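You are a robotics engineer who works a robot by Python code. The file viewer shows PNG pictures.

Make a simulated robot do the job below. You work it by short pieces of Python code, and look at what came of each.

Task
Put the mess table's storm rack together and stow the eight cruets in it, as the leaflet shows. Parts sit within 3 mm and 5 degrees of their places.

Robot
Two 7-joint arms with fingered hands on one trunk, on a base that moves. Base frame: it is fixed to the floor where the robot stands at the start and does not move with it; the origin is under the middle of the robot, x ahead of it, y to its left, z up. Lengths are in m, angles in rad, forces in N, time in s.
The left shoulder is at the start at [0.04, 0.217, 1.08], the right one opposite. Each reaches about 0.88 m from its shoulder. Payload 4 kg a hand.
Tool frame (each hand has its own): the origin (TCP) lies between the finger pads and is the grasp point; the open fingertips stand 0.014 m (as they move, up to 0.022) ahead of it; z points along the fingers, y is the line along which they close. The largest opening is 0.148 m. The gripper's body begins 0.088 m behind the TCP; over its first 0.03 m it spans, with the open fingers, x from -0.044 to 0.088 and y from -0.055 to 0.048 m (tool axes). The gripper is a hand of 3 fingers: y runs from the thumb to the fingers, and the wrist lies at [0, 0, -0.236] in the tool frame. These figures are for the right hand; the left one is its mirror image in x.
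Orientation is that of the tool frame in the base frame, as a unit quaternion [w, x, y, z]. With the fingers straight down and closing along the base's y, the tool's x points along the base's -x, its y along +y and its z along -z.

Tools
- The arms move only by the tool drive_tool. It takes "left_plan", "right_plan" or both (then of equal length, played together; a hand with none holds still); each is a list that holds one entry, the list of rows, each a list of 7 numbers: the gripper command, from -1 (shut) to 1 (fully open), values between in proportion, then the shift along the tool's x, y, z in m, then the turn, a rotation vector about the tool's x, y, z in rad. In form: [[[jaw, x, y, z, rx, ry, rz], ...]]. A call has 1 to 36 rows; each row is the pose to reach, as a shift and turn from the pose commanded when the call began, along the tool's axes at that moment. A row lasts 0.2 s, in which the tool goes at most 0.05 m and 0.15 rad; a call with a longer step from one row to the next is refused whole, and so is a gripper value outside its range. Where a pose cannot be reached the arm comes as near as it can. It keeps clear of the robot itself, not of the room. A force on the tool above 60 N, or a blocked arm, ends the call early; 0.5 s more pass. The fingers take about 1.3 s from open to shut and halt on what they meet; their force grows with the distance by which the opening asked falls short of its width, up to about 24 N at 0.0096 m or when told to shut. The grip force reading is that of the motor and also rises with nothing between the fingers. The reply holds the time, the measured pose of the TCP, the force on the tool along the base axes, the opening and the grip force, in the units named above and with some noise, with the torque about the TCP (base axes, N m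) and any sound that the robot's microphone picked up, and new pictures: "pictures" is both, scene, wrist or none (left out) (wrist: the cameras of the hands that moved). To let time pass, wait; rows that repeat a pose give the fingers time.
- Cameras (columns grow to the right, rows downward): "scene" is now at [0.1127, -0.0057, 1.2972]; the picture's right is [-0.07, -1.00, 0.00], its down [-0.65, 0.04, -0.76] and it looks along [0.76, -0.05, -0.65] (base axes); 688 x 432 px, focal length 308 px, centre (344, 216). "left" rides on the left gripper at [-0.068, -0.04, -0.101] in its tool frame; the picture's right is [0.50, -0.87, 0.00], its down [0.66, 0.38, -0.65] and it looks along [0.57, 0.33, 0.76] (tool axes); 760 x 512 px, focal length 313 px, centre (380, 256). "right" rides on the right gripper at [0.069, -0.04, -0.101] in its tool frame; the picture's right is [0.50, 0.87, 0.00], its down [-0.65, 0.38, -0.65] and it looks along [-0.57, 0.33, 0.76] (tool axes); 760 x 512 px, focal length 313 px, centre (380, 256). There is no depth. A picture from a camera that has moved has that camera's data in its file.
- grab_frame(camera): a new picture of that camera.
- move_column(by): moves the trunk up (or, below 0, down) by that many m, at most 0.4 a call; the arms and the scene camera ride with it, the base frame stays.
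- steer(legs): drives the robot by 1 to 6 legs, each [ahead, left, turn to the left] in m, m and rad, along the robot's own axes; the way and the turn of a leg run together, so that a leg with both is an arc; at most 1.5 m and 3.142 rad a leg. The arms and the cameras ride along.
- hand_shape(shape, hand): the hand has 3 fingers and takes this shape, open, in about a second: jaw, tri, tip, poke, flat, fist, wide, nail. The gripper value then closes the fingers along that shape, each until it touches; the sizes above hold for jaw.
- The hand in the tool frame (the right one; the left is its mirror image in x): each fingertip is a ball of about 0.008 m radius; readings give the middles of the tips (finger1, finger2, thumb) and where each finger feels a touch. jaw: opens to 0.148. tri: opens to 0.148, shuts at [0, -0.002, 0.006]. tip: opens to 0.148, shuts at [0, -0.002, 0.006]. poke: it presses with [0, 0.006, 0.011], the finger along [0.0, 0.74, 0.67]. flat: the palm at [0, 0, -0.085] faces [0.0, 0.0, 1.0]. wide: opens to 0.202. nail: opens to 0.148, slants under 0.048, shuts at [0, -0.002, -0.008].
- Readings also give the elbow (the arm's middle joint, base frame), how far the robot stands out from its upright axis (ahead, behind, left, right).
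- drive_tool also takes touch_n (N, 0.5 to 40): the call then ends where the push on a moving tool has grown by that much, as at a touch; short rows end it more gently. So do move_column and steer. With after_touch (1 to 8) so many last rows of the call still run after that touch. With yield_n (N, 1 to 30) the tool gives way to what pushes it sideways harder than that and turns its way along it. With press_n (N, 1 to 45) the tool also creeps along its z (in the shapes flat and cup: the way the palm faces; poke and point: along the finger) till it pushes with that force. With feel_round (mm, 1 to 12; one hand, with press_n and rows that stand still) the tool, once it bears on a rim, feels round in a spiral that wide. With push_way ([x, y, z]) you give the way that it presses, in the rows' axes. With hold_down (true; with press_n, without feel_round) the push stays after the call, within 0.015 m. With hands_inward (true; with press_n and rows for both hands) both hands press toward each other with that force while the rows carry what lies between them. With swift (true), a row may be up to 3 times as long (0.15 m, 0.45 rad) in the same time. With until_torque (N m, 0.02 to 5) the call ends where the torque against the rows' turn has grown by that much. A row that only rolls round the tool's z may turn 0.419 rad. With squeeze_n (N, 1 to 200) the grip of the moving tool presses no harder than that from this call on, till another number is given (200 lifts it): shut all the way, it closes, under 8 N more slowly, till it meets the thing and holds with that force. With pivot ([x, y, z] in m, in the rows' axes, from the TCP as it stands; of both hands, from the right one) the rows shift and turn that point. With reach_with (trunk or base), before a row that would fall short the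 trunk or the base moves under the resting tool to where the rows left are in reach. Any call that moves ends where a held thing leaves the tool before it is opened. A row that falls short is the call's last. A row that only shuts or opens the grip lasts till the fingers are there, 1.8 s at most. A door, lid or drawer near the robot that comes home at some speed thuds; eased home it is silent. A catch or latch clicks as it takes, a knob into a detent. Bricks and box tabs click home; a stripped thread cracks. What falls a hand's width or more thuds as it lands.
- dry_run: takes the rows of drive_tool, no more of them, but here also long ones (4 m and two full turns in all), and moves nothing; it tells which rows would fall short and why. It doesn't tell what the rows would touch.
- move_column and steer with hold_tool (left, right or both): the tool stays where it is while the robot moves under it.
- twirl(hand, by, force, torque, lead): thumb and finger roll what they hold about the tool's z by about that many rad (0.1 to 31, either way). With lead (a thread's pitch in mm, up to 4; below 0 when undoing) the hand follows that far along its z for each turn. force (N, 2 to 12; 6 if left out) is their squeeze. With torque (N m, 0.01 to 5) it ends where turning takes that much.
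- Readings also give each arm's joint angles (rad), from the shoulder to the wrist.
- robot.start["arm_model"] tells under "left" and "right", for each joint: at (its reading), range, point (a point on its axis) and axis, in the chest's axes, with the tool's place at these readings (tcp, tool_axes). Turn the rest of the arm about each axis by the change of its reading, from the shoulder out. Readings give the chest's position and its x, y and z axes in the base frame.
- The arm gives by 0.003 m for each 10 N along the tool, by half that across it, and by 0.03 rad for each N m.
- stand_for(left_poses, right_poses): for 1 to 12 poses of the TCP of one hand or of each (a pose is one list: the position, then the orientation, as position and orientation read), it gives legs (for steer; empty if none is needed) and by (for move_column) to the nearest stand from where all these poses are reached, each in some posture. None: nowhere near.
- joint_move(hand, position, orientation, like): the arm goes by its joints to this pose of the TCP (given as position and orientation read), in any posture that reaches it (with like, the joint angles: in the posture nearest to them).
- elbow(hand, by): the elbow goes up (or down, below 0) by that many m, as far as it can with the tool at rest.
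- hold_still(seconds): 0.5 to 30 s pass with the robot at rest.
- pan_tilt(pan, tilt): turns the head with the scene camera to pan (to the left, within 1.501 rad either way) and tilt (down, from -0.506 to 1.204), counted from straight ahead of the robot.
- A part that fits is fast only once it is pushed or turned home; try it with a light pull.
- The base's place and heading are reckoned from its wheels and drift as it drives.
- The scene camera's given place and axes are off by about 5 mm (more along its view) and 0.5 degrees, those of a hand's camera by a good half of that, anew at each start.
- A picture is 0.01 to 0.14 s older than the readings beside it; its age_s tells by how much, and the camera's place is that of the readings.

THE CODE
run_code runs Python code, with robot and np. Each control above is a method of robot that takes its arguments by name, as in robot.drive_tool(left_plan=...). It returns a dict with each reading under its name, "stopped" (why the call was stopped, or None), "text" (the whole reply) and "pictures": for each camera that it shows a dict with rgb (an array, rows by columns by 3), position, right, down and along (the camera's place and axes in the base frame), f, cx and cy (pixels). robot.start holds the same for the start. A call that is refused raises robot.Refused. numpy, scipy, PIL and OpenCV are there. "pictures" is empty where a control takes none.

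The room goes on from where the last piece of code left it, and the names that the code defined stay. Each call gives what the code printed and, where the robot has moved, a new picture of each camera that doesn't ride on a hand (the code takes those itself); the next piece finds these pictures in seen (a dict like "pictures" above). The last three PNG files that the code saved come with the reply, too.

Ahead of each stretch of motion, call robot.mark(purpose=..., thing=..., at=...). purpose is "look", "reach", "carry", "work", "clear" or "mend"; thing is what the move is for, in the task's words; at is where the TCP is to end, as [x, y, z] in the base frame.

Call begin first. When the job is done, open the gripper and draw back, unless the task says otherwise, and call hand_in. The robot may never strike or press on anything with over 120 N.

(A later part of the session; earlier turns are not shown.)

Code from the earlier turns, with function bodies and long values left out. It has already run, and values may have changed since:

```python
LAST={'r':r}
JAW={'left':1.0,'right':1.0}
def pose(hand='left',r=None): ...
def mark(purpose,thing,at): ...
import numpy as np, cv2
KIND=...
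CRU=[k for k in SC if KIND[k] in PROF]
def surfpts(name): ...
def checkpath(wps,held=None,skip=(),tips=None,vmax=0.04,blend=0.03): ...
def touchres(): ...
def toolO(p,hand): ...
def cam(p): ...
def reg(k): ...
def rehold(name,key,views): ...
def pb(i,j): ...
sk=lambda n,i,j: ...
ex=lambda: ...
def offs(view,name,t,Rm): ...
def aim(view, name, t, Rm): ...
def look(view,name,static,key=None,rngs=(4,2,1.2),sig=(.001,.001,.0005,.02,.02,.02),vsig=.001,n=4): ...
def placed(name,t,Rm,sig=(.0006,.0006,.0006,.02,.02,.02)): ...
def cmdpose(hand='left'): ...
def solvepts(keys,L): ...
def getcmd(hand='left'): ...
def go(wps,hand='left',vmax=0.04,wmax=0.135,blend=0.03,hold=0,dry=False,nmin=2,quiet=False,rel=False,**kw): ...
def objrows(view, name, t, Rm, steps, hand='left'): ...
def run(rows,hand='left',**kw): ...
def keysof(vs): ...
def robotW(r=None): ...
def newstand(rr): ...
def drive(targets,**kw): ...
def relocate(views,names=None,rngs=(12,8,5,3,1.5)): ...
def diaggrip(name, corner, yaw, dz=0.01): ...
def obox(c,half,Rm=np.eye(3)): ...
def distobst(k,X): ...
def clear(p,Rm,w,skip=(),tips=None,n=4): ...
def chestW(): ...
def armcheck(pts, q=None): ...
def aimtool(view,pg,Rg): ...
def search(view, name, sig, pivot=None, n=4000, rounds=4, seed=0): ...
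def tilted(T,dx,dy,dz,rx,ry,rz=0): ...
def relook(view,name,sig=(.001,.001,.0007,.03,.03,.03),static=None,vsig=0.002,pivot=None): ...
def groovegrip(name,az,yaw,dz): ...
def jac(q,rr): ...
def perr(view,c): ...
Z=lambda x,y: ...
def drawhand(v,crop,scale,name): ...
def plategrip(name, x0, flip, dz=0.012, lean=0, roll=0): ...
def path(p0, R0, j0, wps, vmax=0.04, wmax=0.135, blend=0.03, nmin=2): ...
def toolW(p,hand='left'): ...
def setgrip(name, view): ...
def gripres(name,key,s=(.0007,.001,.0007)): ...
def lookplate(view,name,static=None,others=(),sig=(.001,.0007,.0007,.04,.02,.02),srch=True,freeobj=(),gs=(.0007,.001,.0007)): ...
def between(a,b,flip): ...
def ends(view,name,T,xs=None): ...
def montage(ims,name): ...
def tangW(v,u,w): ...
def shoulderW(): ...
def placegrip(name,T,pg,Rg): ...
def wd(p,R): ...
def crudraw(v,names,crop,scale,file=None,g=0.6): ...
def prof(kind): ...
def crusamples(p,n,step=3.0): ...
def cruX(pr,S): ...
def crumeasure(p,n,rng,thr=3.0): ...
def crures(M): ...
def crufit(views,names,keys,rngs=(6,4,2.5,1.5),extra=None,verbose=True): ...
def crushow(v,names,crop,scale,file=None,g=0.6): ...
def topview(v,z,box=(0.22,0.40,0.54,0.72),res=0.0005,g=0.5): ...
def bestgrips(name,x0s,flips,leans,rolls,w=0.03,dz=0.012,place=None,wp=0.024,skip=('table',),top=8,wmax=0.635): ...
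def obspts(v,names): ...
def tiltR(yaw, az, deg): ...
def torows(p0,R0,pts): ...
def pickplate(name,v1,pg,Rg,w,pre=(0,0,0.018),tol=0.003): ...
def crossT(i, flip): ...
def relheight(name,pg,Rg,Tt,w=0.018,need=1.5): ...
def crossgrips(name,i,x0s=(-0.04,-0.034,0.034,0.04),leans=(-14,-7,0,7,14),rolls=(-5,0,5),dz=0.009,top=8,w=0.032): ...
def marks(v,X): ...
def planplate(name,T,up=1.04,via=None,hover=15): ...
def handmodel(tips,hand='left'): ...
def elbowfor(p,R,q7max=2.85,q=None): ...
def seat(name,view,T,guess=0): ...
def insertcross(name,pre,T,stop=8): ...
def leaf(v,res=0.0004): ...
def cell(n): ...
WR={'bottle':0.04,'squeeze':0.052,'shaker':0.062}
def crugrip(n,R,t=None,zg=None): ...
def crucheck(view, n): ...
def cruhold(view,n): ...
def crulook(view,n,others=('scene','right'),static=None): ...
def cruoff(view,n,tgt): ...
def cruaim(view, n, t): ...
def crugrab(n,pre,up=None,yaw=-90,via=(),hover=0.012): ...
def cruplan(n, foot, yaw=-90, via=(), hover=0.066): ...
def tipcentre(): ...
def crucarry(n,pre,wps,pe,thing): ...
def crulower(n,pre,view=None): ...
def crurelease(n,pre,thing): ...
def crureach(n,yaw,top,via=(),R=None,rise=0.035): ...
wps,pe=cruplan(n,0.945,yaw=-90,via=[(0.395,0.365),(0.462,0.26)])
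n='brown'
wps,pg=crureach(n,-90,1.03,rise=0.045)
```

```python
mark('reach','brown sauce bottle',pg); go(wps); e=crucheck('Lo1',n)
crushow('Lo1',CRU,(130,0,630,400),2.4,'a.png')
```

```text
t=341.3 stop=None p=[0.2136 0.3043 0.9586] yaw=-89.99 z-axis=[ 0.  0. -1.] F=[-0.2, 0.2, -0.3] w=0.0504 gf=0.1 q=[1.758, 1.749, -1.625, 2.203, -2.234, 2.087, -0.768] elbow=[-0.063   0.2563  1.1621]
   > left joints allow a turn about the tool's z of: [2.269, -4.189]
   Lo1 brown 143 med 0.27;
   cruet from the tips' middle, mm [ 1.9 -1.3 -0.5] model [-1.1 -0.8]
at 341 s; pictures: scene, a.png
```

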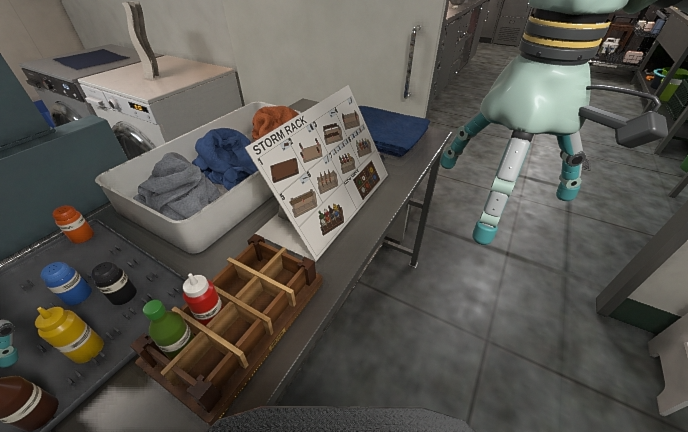

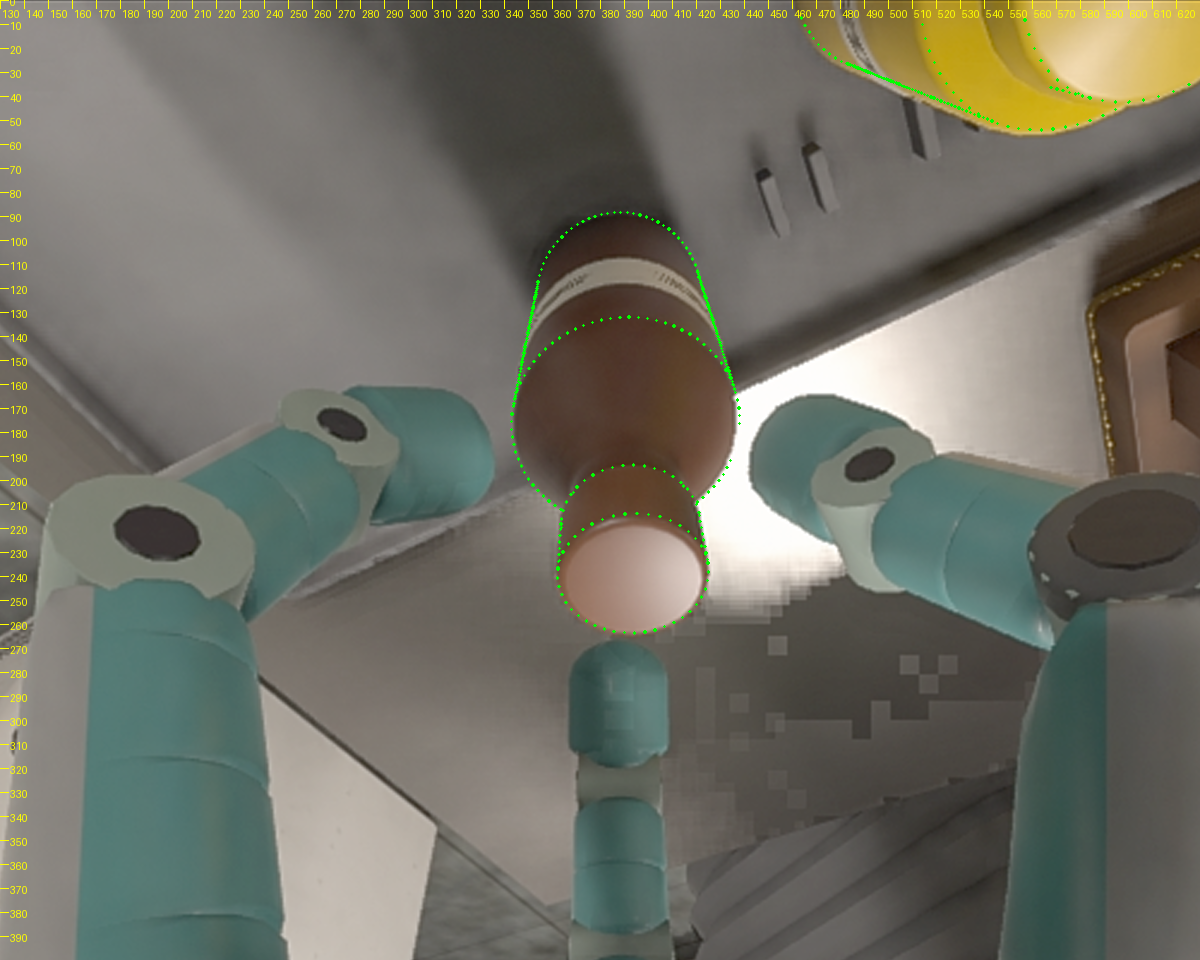

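```python
print(getcmd()[0],pose()[0],pg)
crugrab(n,'Lo')
for foot,via in [(0.94,[(0.30,0.255),(0.45,0.258),(0.53,0.25)]),(0.99,[(0.49,0.245)])]:
    print('---',foot,via); wps,pe=cruplan(n,foot,yaw=-90,via=via)
```

```text
[0.2165 0.3037 0.9581] [0.2136 0.3043 0.9586] [0.2165 0.3037 0.9581]
t=343.8 stop=None p=[0.2169 0.3031 0.9575] yaw=-89.99 z-axis=[ 0.  0. -1.] F=[-0.5, -0.2, -0.7] w=0.0241 gf=3.0 q=[1.758, 1.745, -1.627, 2.204, -2.234, 2.086, -0.763] elbow=[-0.057   0.2544  1.1578]
   > left_mean force: [0.07, 0.04, 0.05]
   > left_touch: [[-0.0107, 0.0051, 0.0048], [0.0112, 0.0062, 0.0059], [-0.0001, -0.0142, 0.0059]]
   > right_mean force: [-0.04, -0.16, -0.1]
   > left joints allow a turn about the tool's z of: [2.269, -4.189]
   tips [[-0.0146, 0.0084, 0.0052], [0.016, 0.0106, 0.006], [0.0008, -0.0212, 0.0063]] torque [-0.01, 0.0, 0.01]
t=344.5 stop=None p=[0.2164 0.3033 0.9571] yaw=-89.99 z-axis=[ 0.  0. -1.] F=[0.2, -1.0, 0.0] w=0.0232 gf=17.2 q=[1.756, 1.747, -1.627, 2.204, -2.234, 2.086, -0.763] elbow=[-0.0606  0.2571  1.1607]
   > left_mean force: [-0.11, -0.08, -0.13]
   > left_touch: [[-0.0097, 0.005, 0.0051], [0.0108, 0.0062, 0.0049], [-0.0004, -0.0141, 0.0054]]
   > right_mean force: [0.27, 0.11, -0.02]
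   > left joints allow a turn about the tool's z of: [2.269, -4.189]
   tips [[-0.0143, 0.0076, 0.0044], [0.0156, 0.0109, 0.0049], [0.0, -0.0193, 0.0055]] torque [0.01, 0.01, 0.01]
   Lo2 brown 101 med 0.21;
   foot [0.2169 0.3024 0.8234] lean [ 0.4422 -0.1031] slip [ 1.1407 -1.4674 -0.2593]
--- 0.94 [(0.3, 0.255), (0.45, 0.258), (0.53, 0.25)]
  clear ('brown', 'cC') (4.1, array([0.532, 0.174, 1.027]))
  clear ('brown', 'L2') (4.6, array([0.532, 0.174, 0.98 ]))
  clear ('brown', 'D') (4.8, array([0.532, 0.174, 1.027]))
  clear ('brown', 'cB') (4.8, array([0.532, 0.174, 1.027]))
  clear ('brown', 'red') (18.3, array([0.532, 0.177, 1.062]))
  clear ('brown', 'green') (31.9, array([0.397, 0.257, 1.074]))
23 rows: every row is in reach
  arm: least clearance (np.float64(0.113), 'yellow') ik error 0.0001 last q [ 1.43  0.73 -1.21  1.84 -2.48  2.35 -0.31] elbow [0.2892 0.2927 1.1375]
--- 0.99 [(0.49, 0.245)]
  clear ('brown', 'cC') (4.2, array([0.532, 0.174, 1.024]))
  clear ('brown', 'L2') (4.6, array([0.532, 0.174, 0.98 ]))
  clear ('brown', 'D') (4.8, array([0.532, 0.174, 1.024]))
  clear ('brown', 'cB') (4.8, array([0.532, 0.174, 1.024]))
  clear ('brown', 'red') (18.3, array([0.532, 0.174, 1.071]))
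  clear ('hand', 'red') (34.0, array([0.532, 0.174, 0.98 ]))
28 rows: every row is in reach
  arm: least clearance (np.float64(0.158), 'leaflet') ik error 0.1377 last q [ 1.83  0.75 -1.78  1.84 -1.96  1.79 -0.01] elbow [0.2774 0.2922 1.2331]
at 345 s; pictures: scene, a.png
```

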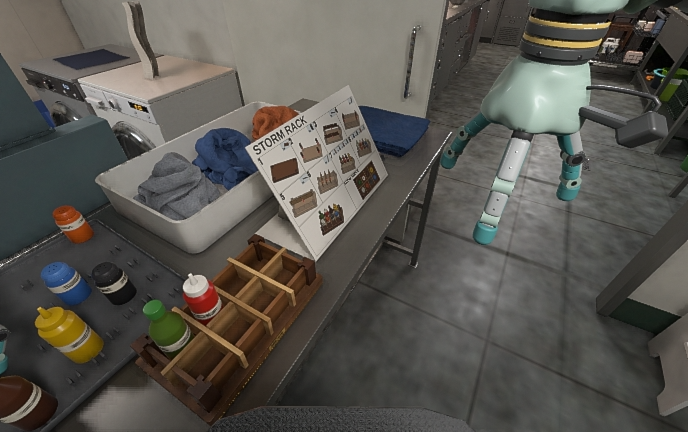

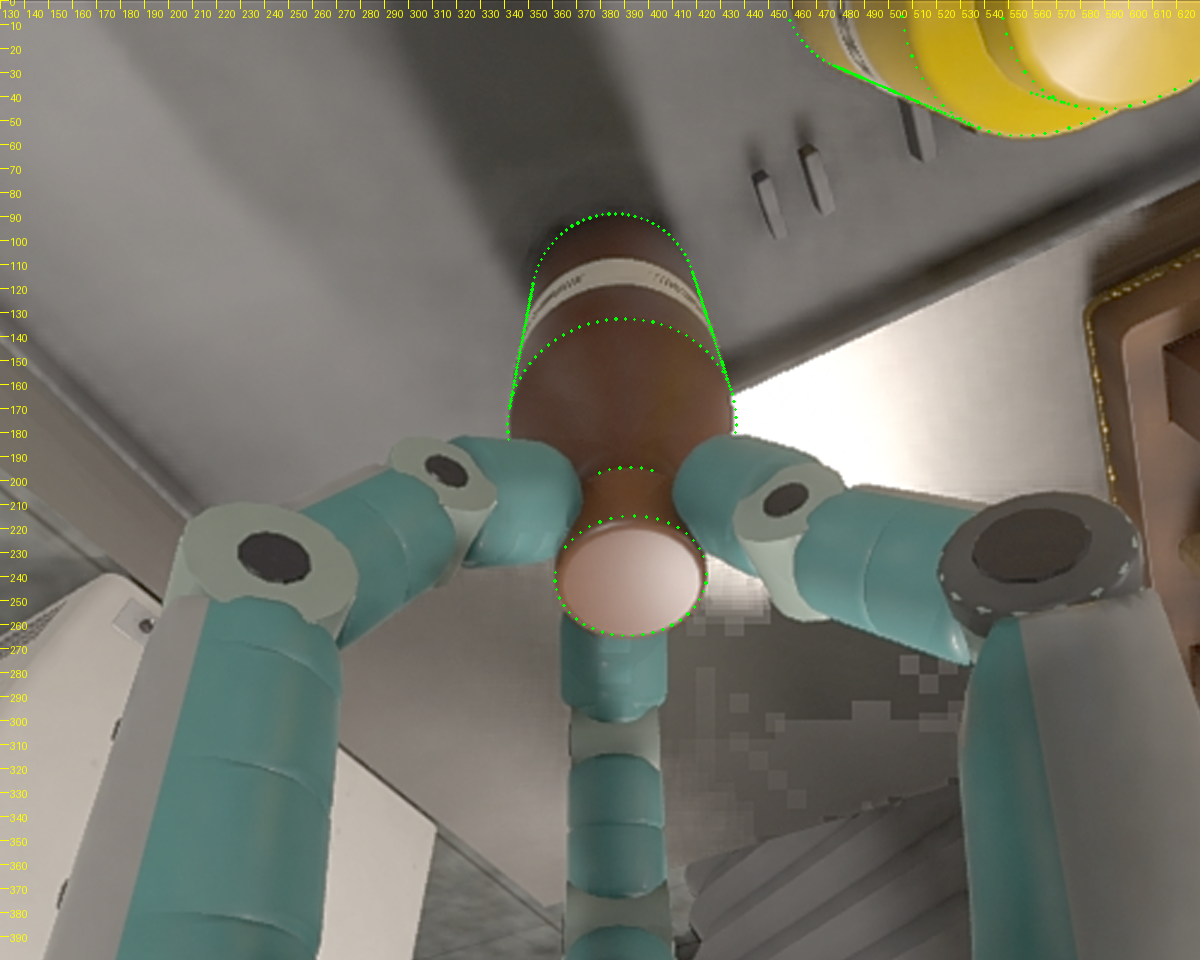

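```python
wps,pe=cruplan(n,0.94,yaw=-90,via=[(0.30,0.258),(0.45,0.26),(0.53,0.25)])
crucarry(n,'Lo',wps,pe,'brown sauce bottle')
```

```text
clear ('brown', 'cC') (4.1, array([0.532, 0.174, 1.026]))
  clear ('brown', 'L2') (4.6, array([0.532, 0.174, 0.98 ]))
  clear ('brown', 'D') (4.8, array([0.532, 0.174, 1.026]))
  clear ('brown', 'cB') (4.8, array([0.532, 0.174, 1.026]))
  clear ('brown', 'red') (18.3, array([0.532, 0.176, 1.061]))
  clear ('hand', 'red') (34.0, array([0.532, 0.174, 0.98 ]))
22 rows: every row is in reach
  arm: least clearance (np.float64(0.112), 'yellow') ik error 0.0002 last q [ 1.43  0.73 -1.2   1.84 -2.48  2.35 -0.31] elbow [0.2894 0.2925 1.1366]
t=350.0 stop=None p=[0.532  0.1752 1.0474] yaw=-89.99 z-axis=[ 0.0065 -0.0051 -1.    ] F=[-0.4, 0.2, -1.2] w=0.0236 gf=24.3 q=[1.66, 0.742, -1.307, 1.806, -2.314, 2.363, -0.304] elbow=[0.2884 0.2918 1.2005]
   > left_touch: [[-0.0101, 0.0058, 0.0053], [0.0115, 0.0071, 0.0051], [-0.0001, -0.0142, 0.0052]]
   > left joints allow a turn about the tool's z of: [2.793, -3.665]
   tips [[-0.0143, 0.0076, 0.0044], [0.0144, 0.01, 0.0048], [0.0, -0.0193, 0.0055]]
   Lo3 brown 158 med 0.30;   So3 brown 52 med 0.47;
   held [ 0.0014  0.0013 -0.1329 -0.0022 -0.0059  1.5725] v [-1.1 -0.1 -1.2 -2.2  0.3  0.9] slip [-0.3 -0.  -1. ]
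   foot off, mm [-0.6 -0.3  1.5] lean deg [-0.25  0.76]
   lag [ 0.164  -0.9869 -1.8737]
at 350 s; pictures: scene, a.png, b.png
```

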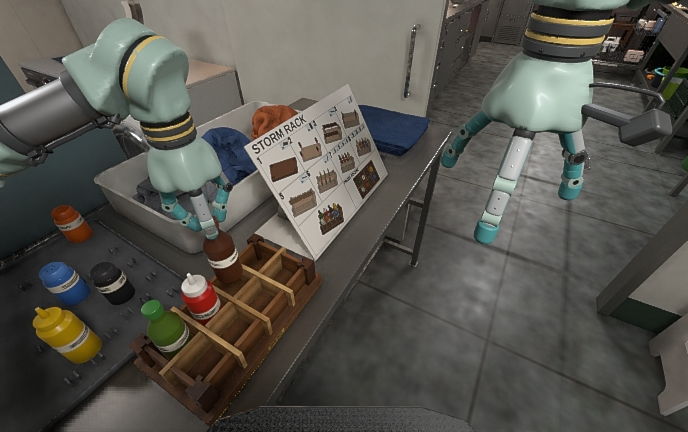

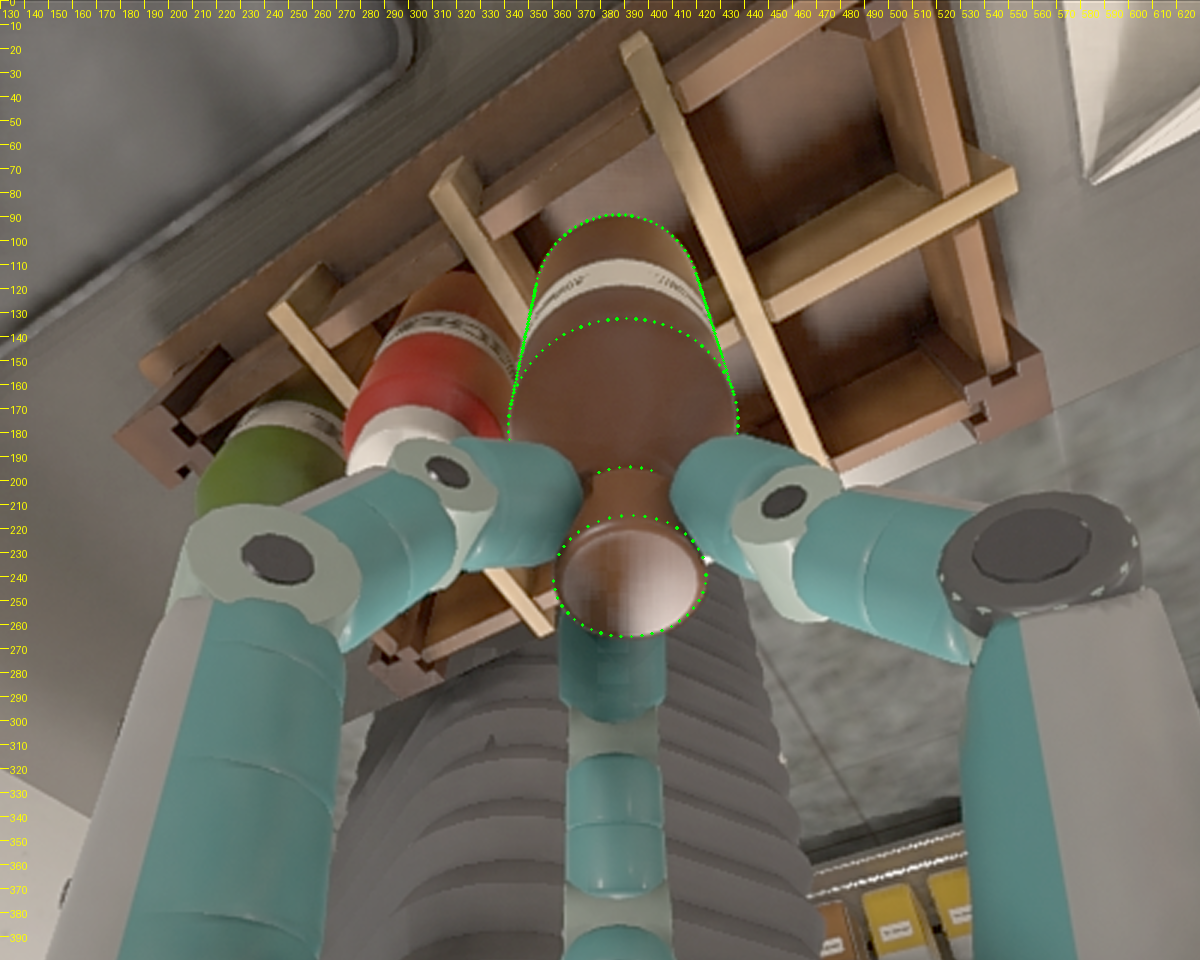

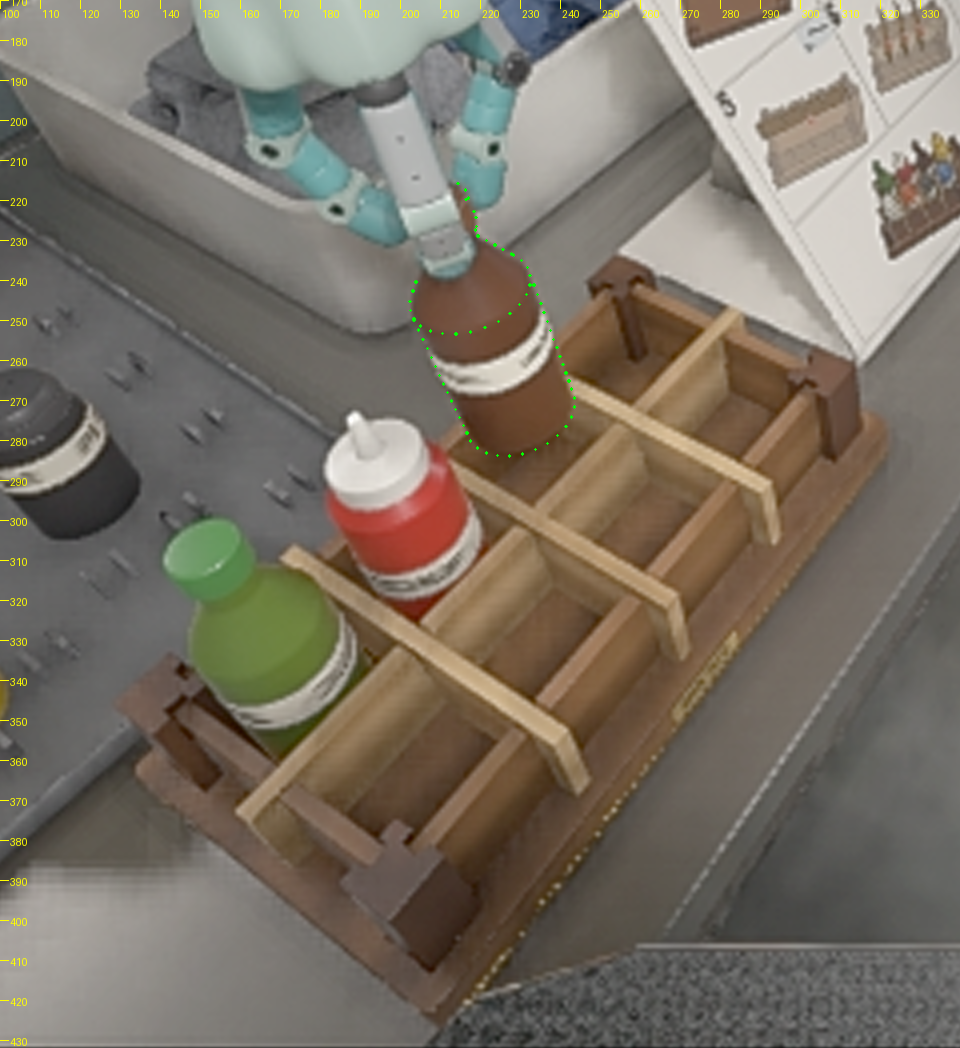

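```python
e=crulower(n,'Lo')
```

```text
t=354.2 stop=stopped in row 17 (left hand): the force on the tool changed by as much as was asked; the commanded pose now lies on the row's line, as far along as the tool got p=[0.5325 0.1721 0.9791] yaw=-90.08 z-axis=[ 0.0016  0.0012 -1.    ] F=[0.3, 0.3, -0.6] w=0.0234 gf=24.2 q=[1.51, 0.75, -1.312, 1.859, -2.361, 2.243, -0.218] elbow=[0.2832 0.2953 1.1597]
   > left_touch: [[-0.0108, 0.0061, 0.0049], [0.0112, 0.0068, 0.0049], [0.0006, -0.0146, 0.005]]
   > left joints allow a turn about the tool's z of: [2.967, -3.491]
   > stopped in row 17 (left hand): the force on the tool changed by as much as was asked; the commanded pose now lies on the row's line, as far along as the tool got
   Lo4 brown 153 med 0.26;   So4 brown 35 med 0.29;
   held [ 0.0011  0.0013 -0.1326 -0.0016 -0.0031  1.5723] v [-0.4  1.3 -0.5 -1.6  0.8  1.4] slip [-0.2  0.  -1.3]
   foot off, mm [-0.2 -0.9  0.2] lean deg [0.04 0.22]
at 354 s; pictures: scene, a.png, b.png
```

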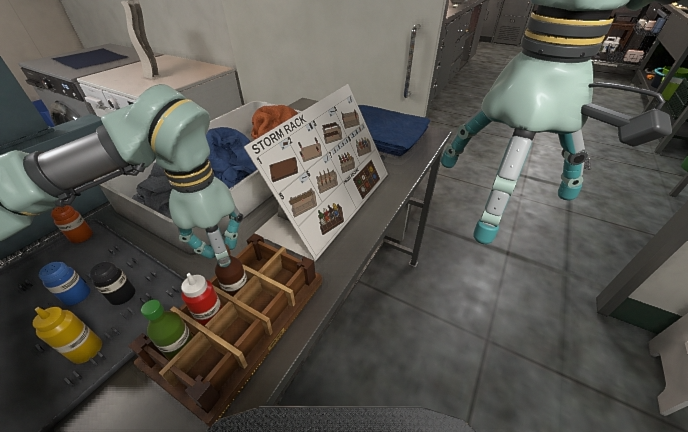

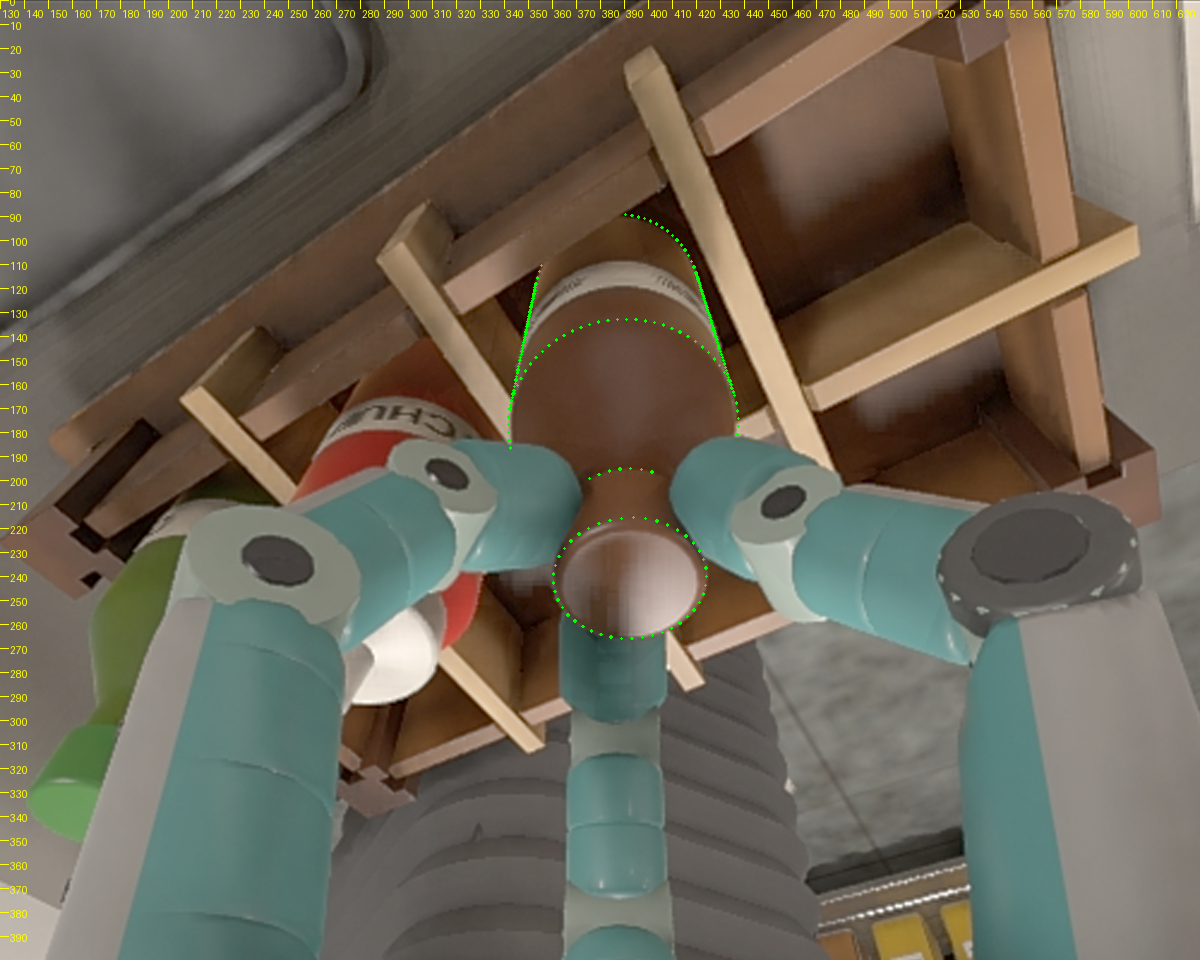

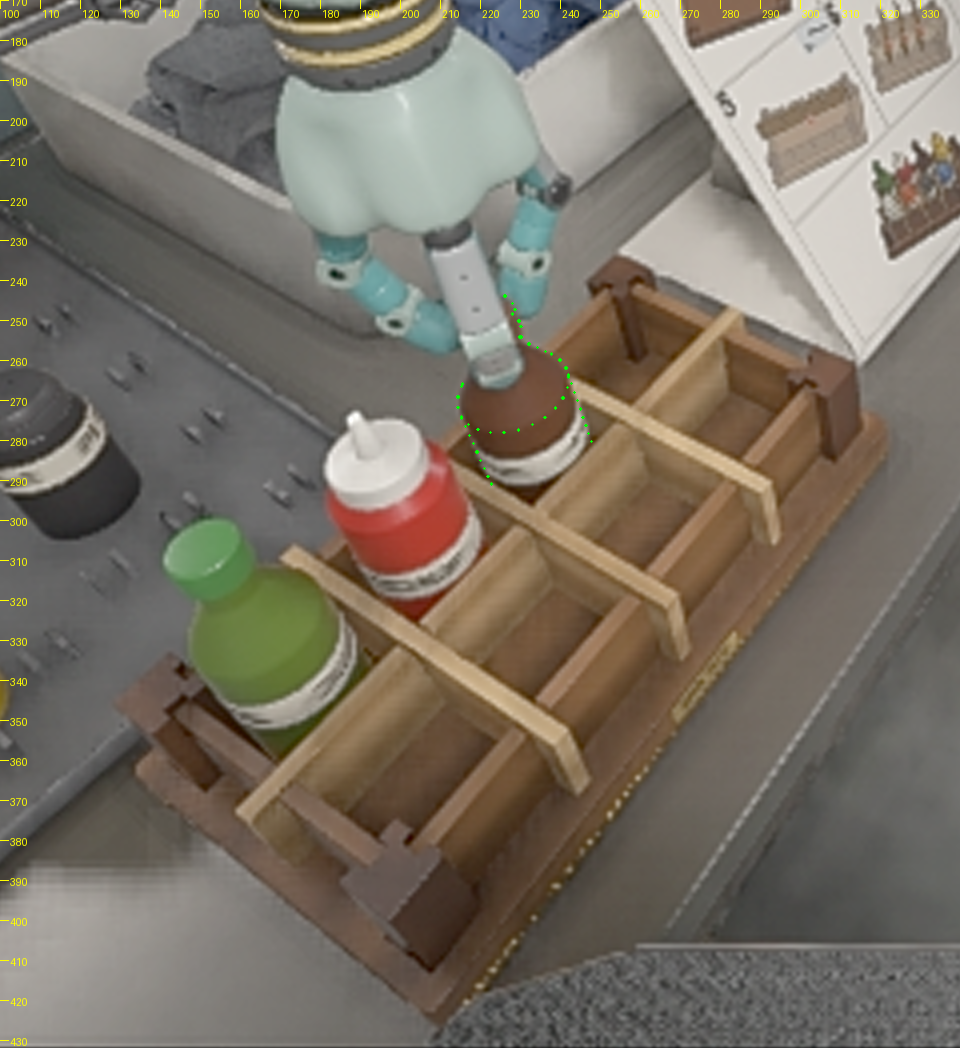

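```python
crurelease(n,'Lo','brown sauce bottle')
crushow('Lo5',CRU,(130,0,630,400),2.4,'a.png')
n='yellow'; wps,pg=crureach(n,-90,1.03,rise=0.035)
```

```text
t=355.7 stop=None p=[0.5334 0.173  0.9799] yaw=-90.08 z-axis=[ 0.0016  0.0012 -1.    ] F=[0.7, -0.6, 1.2] w=0.0399 gf=0.0 q=[1.51, 0.749, -1.312, 1.859, -2.363, 2.243, -0.215] elbow=[0.2879 0.297  1.1575]
   > left_mean force: [-0.16, 0.14, 0.2]
   > right_mean force: [0.04, -0.09, -0.15]
   > left joints allow a turn about the tool's z of: [2.967, -3.491]
   tips [[-0.0242, 0.014, 0.0061], [0.0239, 0.0141, 0.006], [0.0001, -0.0283, 0.0059]] torque [0.0, -0.02, 0.01]
   Lo5 brown 190 med 0.20;   So5 brown 38 med 0.46;
   stands off, mm [ 0.  -1.3  1. ] [-0.41  0.1 ]
  clear ('hand', 'brown') (5.8, array([0.533, 0.173, 0.983]))
  clear ('hand', 'yellow') (9.9, array([0.313, 0.343, 0.939]))
  clear ('hand', 'red') (25.4, array([0.492, 0.211, 1.026]))
  clear ('hand', 'green') (41.2, array([0.443, 0.245, 1.022]))
  clear ('hand', 'black') (60.7, array([0.313, 0.343, 0.939]))
  clear ('hand', 'cB') (74.7, array([0.533, 0.173, 0.983]))
16 rows: every row is in reach
  arm: least clearance (np.float64(0.134), 'yellow') ik error 0.0002 last q [ 1.47  1.45 -1.43  1.93 -2.21  1.97 -0.68] elbow [0.0362 0.3032 1.1633]
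at 356 s; pictures: scene, a.png
```

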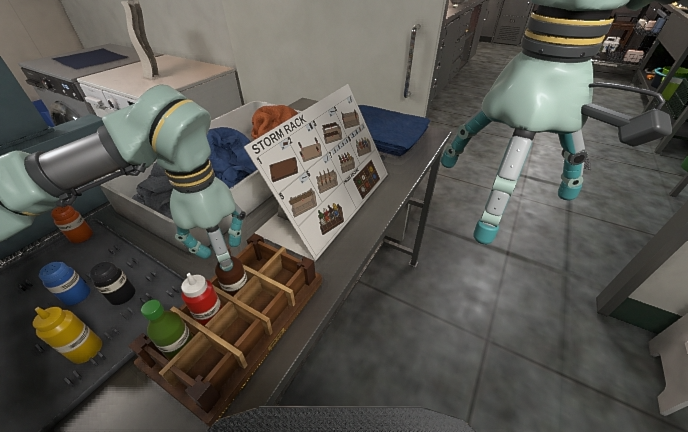

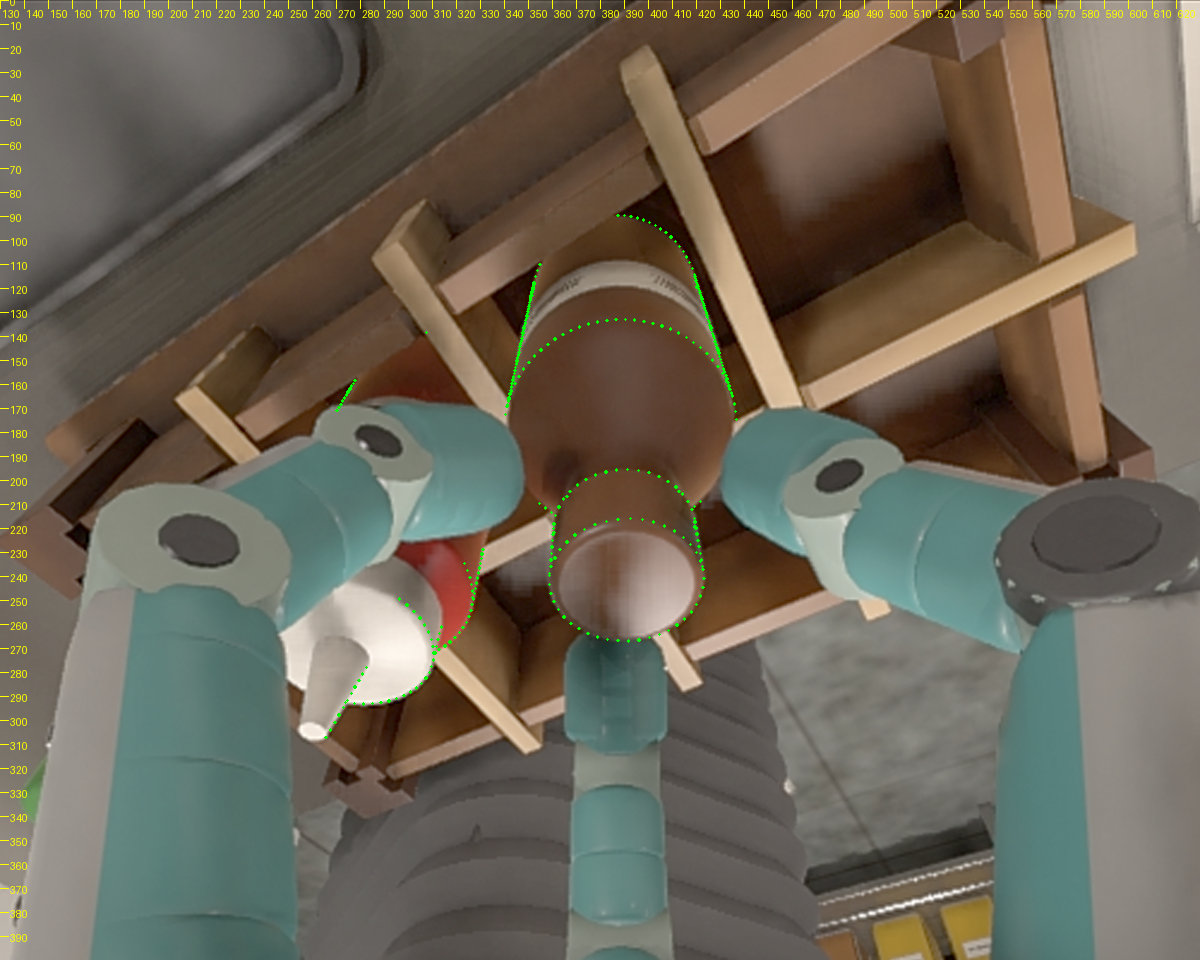

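```python
mark('reach','mustard bottle',pg); go(wps); e=crucheck('Lp1',n)
print(getcmd()[0]-pose()[0])
crushow('Lp1',CRU,(130,0,630,400),2.4,'a.png')
```

```text
t=359.3 stop=None p=[0.3112 0.3438 0.9397] yaw=-89.99 z-axis=[-0.0004 -0.0028 -1.    ] F=[0.8, -0.2, 0.6] w=0.0588 gf=0.2 q=[1.497, 1.463, -1.452, 1.944, -2.208, 1.972, -0.682] elbow=[0.0318 0.304  1.1634]
   > left joints allow a turn about the tool's z of: [2.269, -3.665]
   Lp1 yellow 179 med 0.21;
   cruet from the tips' middle, mm [ 2.1 -1.1 -0.6] model [ 0.8 -0.1]
[ 0.0014 -0.001  -0.0006]
at 359 s; pictures: scene, a.png
```

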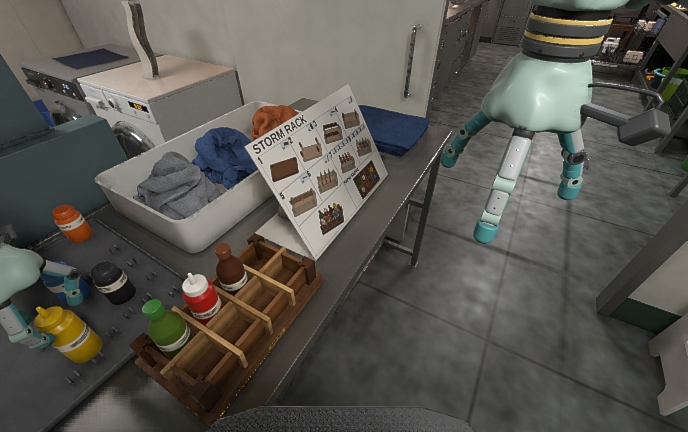

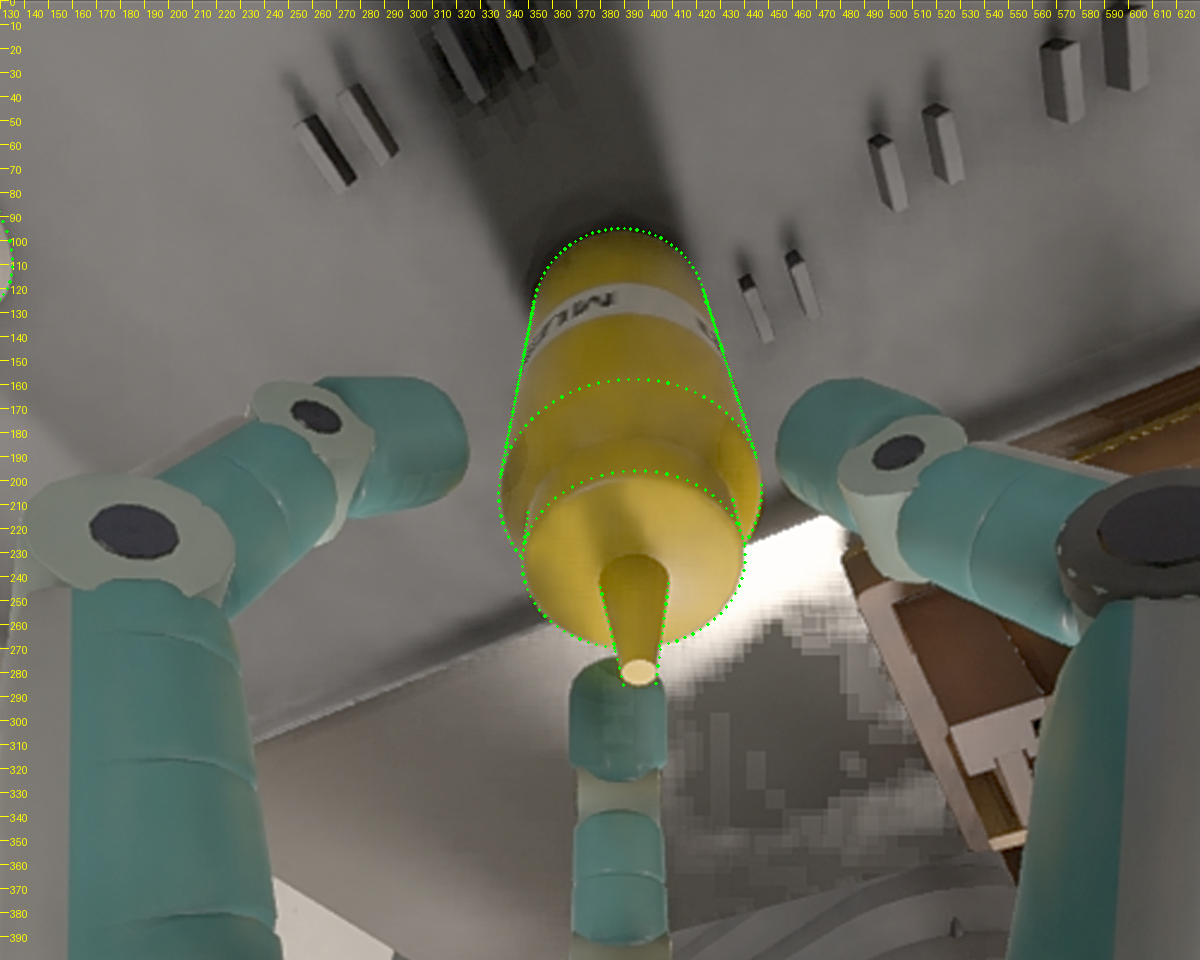

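```python
crugrab(n,'Lp')
for yw in (-90,-82):
    print('---',yw); wps,pe=cruplan(n,0.94,yaw=yw,via=[(0.47,0.275),(0.595,0.25)])
```

```text
t=360.9 stop=None p=[0.3114 0.3439 0.9396] yaw=-89.99 z-axis=[-0.0004 -0.0028 -1.    ] F=[0.2, 0.5, -0.3] w=0.0335 gf=4.0 q=[1.497, 1.463, -1.452, 1.944, -2.208, 1.97, -0.681] elbow=[0.0318 0.304  1.1634]
   > left_mean force: [0.51, -0.13, 0.08]
   > left_touch: [[-0.0149, 0.0086, 0.0056], [0.017, 0.0089, 0.0061], [-0.0003, -0.0202, 0.0057]]
   > right_mean force: [-0.14, -0.02, 0.04]
   > left joints allow a turn about the tool's z of: [2.269, -3.665]
   tips [[-0.0197, 0.012, 0.0065], [0.0222, 0.0123, 0.0057], [0.0002, -0.0262, 0.0058]] torque [0.0, -0.01, 0.0]
t=362.1 stop=None p=[0.3105 0.3438 0.9393] yaw=-89.99 z-axis=[-0.0004 -0.0028 -1.    ] F=[0.1, 0.6, -0.9] w=0.033 gf=23.5 q=[1.497, 1.461, -1.452, 1.948, -2.208, 1.972, -0.679] elbow=[0.0318 0.304  1.1634]
   > left_mean force: [0.13, 0.44, 0.08]
   > left_touch: [[-0.015, 0.0075, 0.0056], [0.0169, 0.0087, 0.0052], [-0.0002, -0.0197, 0.0062]]
   > right_mean force: [0.05, -0.07, -0.16]
   > left joints allow a turn about the tool's z of: [2.269, -3.665]
   tips [[-0.0191, 0.0114, 0.0047], [0.0206, 0.0112, 0.0048], [0.0005, -0.0243, 0.0051]] torque [0.0, 0.0, 0.02]
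   Lp2 yellow 141 med 0.21;
   foot [0.3113 0.3426 0.8241] lean [ 0.2944 -0.0661] slip [ 1.2693 -1.3168  0.1678]
--- -90
  clear ('yellow', 'L2') (4.9, array([0.6  , 0.174, 0.964]))
  clear ('yellow', 'D') (5.0, array([0.6  , 0.174, 1.003]))
  clear ('yellow', 'S2') (5.4, array([0.6  , 0.174, 0.973]))
  clear ('yellow', 'cB') (5.4, array([0.6  , 0.174, 1.003]))
  clear ('yellow', 'p4') (8.0, array([0.6  , 0.174, 0.973]))
  clear ('yellow', 'brown') (17.9, array([0.6  , 0.175, 1.04 ]))
22 rows: every row is in reach
  arm: least clearance (np.float64(0.098), 'leaflet') ik error 0.0002 last q [ 1.45  0.58 -1.27  1.57 -2.48  2.25 -0.36] elbow [0.3417 0.2656 1.1363]
--- -82
  clear ('yellow', 'L2') (5.1, array([0.6  , 0.174, 0.964]))
  clear ('yellow', 'D') (5.2, array([0.6  , 0.174, 1.003]))
  clear ('yellow', 'S2') (5.6, array([0.6  , 0.174, 0.964]))
  clear ('yellow', 'cB') (5.6, array([0.6  , 0.174, 1.003]))
  clear ('yellow', 'p4') (5.7, array([0.6  , 0.174, 1.003]))
  clear ('yellow', 'brown') (18.0, array([0.6  , 0.18 , 1.047]))
22 rows: every row is in reach
  arm: least clearance (np.float64(0.098), 'leaflet') ik error 0.0002 last q [ 1.44  0.57 -1.26  1.57 -2.51  2.27 -0.23] elbow [0.342  0.2651 1.1334]
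at 362 s; pictures: scene, a.png
```

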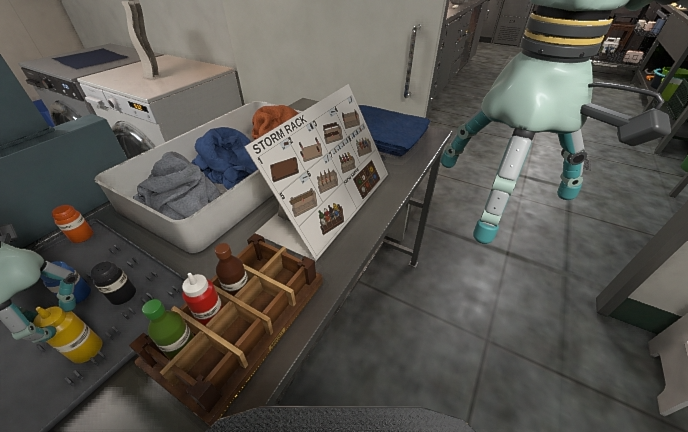

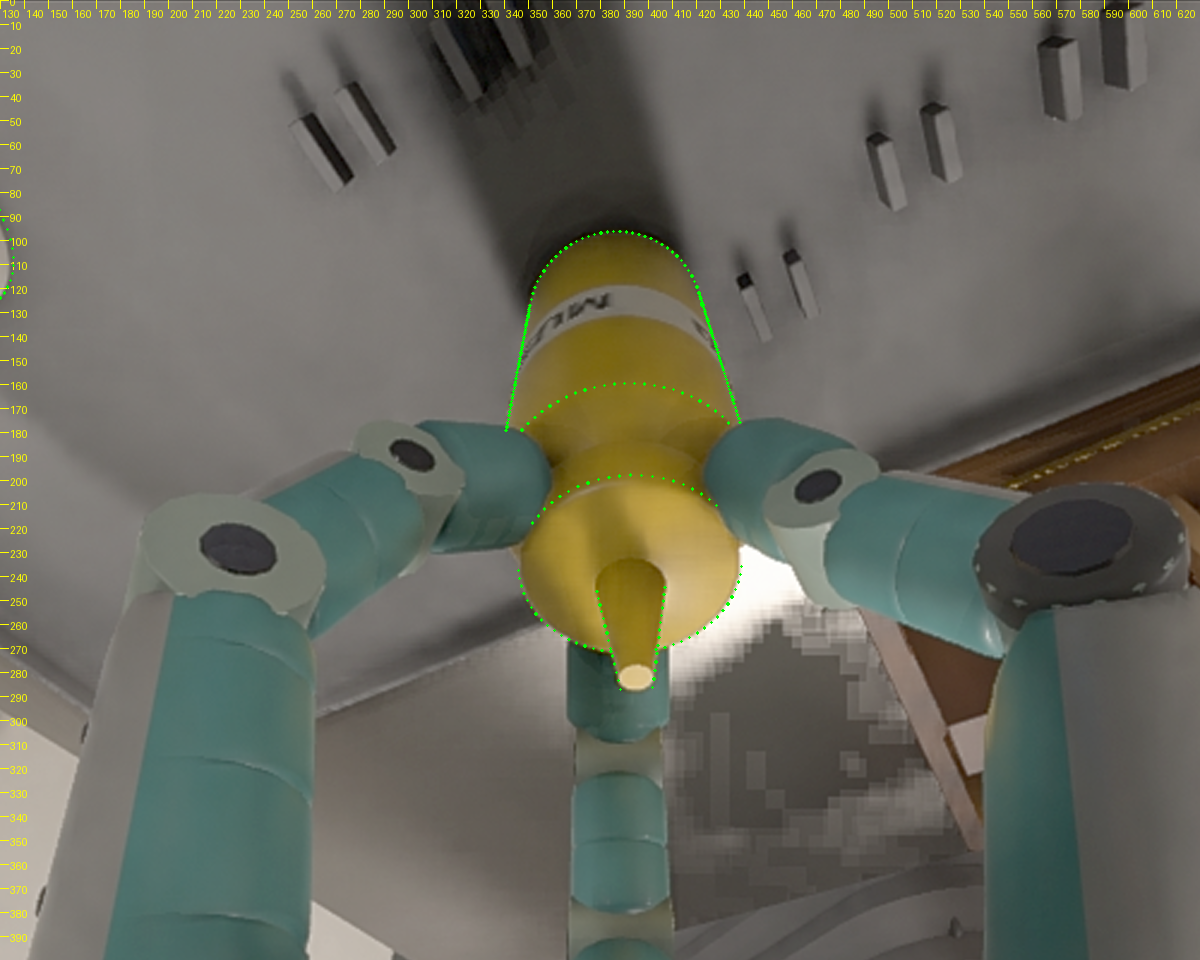

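```python
def handgaps(wps,w=None,tips=None):
    p0,R0=pose(); pts=path(p0,R0,JAW['left'],wps,vmax=0.015,wmax=0.07,blend=0.03); best={}
    for p,Rm,j in pts:
        for k,d in clear(p,Rm,(j+1)/2*0.148 if w is None else w,(),tips,n=6):
            if d<best.get(k,(1e9,))[0]: best[k]=(d,np.round(p,3))
    for k,v in sorted(best.items(),key=lambda kv:kv[1][0])[:5]: print('  hand',k,v)
for yw in (-90,-85):
    wps,pe=cruplan(n,0.94,yaw=yw,via=[(0.47,0.275),(0.595,0.25)])
    handgaps(wps+[(pe,wps[-1][1],-1)],tips=LAST['r']['left_fingertips']); print(clear(pe,wps[-1][1],WR[KIND[n]]))
```

```text
clear ('yellow', 'L2') (4.9, array([0.6  , 0.174, 0.964]))
  clear ('yellow', 'D') (5.0, array([0.6  , 0.174, 1.003]))
  clear ('yellow', 'S2') (5.4, array([0.6  , 0.174, 0.973]))
  clear ('yellow', 'cB') (5.4, array([0.6  , 0.174, 1.003]))
  clear ('yellow', 'p4') (8.0, array([0.6  , 0.174, 0.973]))
  clear ('yellow', 'brown') (17.9, array([0.6  , 0.175, 1.04 ]))
22 rows: every row is in reach
  arm: least clearance (np.float64(0.098), 'leaflet') ik error 0.0002 last q [ 1.45  0.58 -1.27  1.57 -2.48  2.25 -0.36] elbow [0.3417 0.2656 1.1363]
  hand leaflet (25.9, array([0.6  , 0.174, 0.961]))
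  hand brown (31.9, array([0.6  , 0.174, 0.961]))
  hand p4 (51.1, array([0.6  , 0.174, 0.961]))
  hand D (54.8, array([0.6  , 0.174, 0.961]))
  hand S2 (54.8, array([0.6  , 0.174, 0.961]))
[('leaflet', 25.9), ('brown', 30.4), ('p4', 50.4), ('D', 52.8)]
  clear ('yellow', 'L2') (4.9, array([0.6  , 0.174, 0.961]))
  clear ('yellow', 'D') (5.0, array([0.6  , 0.174, 0.988]))
  clear ('yellow', 'S2') (5.5, array([0.6  , 0.174, 0.973]))
  clear ('yellow', 'cB') (5.5, array([0.6  , 0.174, 1.003]))
  clear ('yellow', 'p4') (6.6, array([0.6  , 0.174, 0.988]))
  clear ('yellow', 'brown') (17.9, array([0.6  , 0.18 , 1.047]))
22 rows: every row is in reach
  arm: least clearance (np.float64(0.098), 'leaflet') ik error 0.0002 last q [ 1.44  0.57 -1.26  1.57 -2.5   2.26 -0.28] elbow [0.3419 0.2653 1.1345]
  hand brown (31.3, array([0.6  , 0.174, 0.961]))
  hand leaflet (33.0, array([0.6  , 0.174, 0.961]))
  hand p4 (50.5, array([0.6  , 0.174, 0.961]))
  hand D (54.7, array([0.6  , 0.174, 0.961]))
  hand S2 (54.8, array([0.6  , 0.174, 0.961]))
[('leaflet', 29.1), ('brown', 29.1), ('p4', 49.5), ('D', 52.7)]
at 362 s; pictures: scene
```

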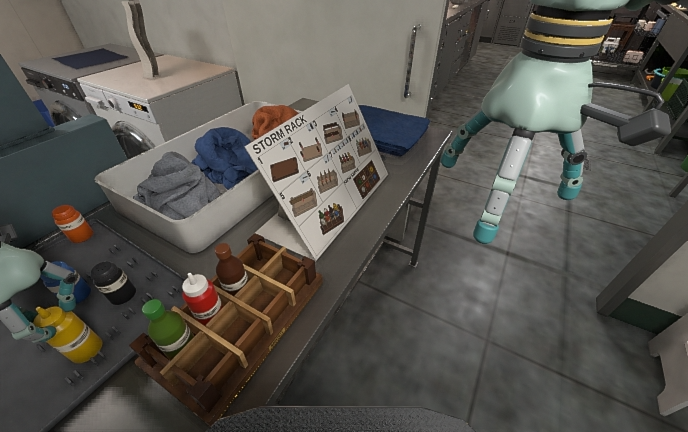

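```python
wps,pe=cruplan(n,0.94,yaw=-85,via=[(0.47,0.275),(0.595,0.25)])
crucarry(n,'Lp',wps,pe,'mustard bottle')
```

```text
clear ('yellow', 'L2') (4.9, array([0.6  , 0.174, 0.961]))
  clear ('yellow', 'D') (5.0, array([0.6  , 0.174, 0.988]))
  clear ('yellow', 'S2') (5.5, array([0.6  , 0.174, 0.973]))
  clear ('yellow', 'cB') (5.5, array([0.6  , 0.174, 1.003]))
  clear ('yellow', 'p4') (6.6, array([0.6  , 0.174, 0.988]))
  clear ('yellow', 'brown') (17.9, array([0.6  , 0.18 , 1.047]))
22 rows: every row is in reach
  arm: least clearance (np.float64(0.098), 'leaflet') ik error 0.0002 last q [ 1.44  0.57 -1.26  1.57 -2.5   2.26 -0.28] elbow [0.3419 0.2653 1.1345]
t=367.2 stop=None p=[0.5993 0.1742 1.0268] yaw=-85.08 z-axis=[ 0.0069 -0.002  -1.    ] F=[-0.5, -0.8, -2.3] w=0.0332 gf=24.2 q=[1.632, 0.581, -1.339, 1.552, -2.377, 2.313, -0.298] elbow=[0.3379 0.2636 1.193 ]
   > left_touch: [[-0.0146, 0.0083, 0.0048], [0.0169, 0.0086, 0.0053], [0.0007, -0.02, 0.0057]]
   > left joints allow a turn about the tool's z of: [2.793, -3.491]
   tips [[-0.0191, 0.0114, 0.0047], [0.0208, 0.0112, 0.004], [-0.0004, -0.0248, 0.0061]]
   Lp3 yellow 157 med 0.18;   Sp3 yellow 56 med 0.29;   Rp3 yellow 26 med 0.24;
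   held [-0.      0.0008 -0.1146 -0.0089  0.008   1.5563] v [-0.8  1.3 -0.  -1.4 -0.5 -0.6] slip [ 0.1 -0.6 -0.4]
   foot off, mm [-1.7  2.3  0.4] lean deg [ 0.22 -0.19]
   lag [ 0.8985 -0.1478  0.1553]
at 367 s; pictures: scene, a.png, b.png
```

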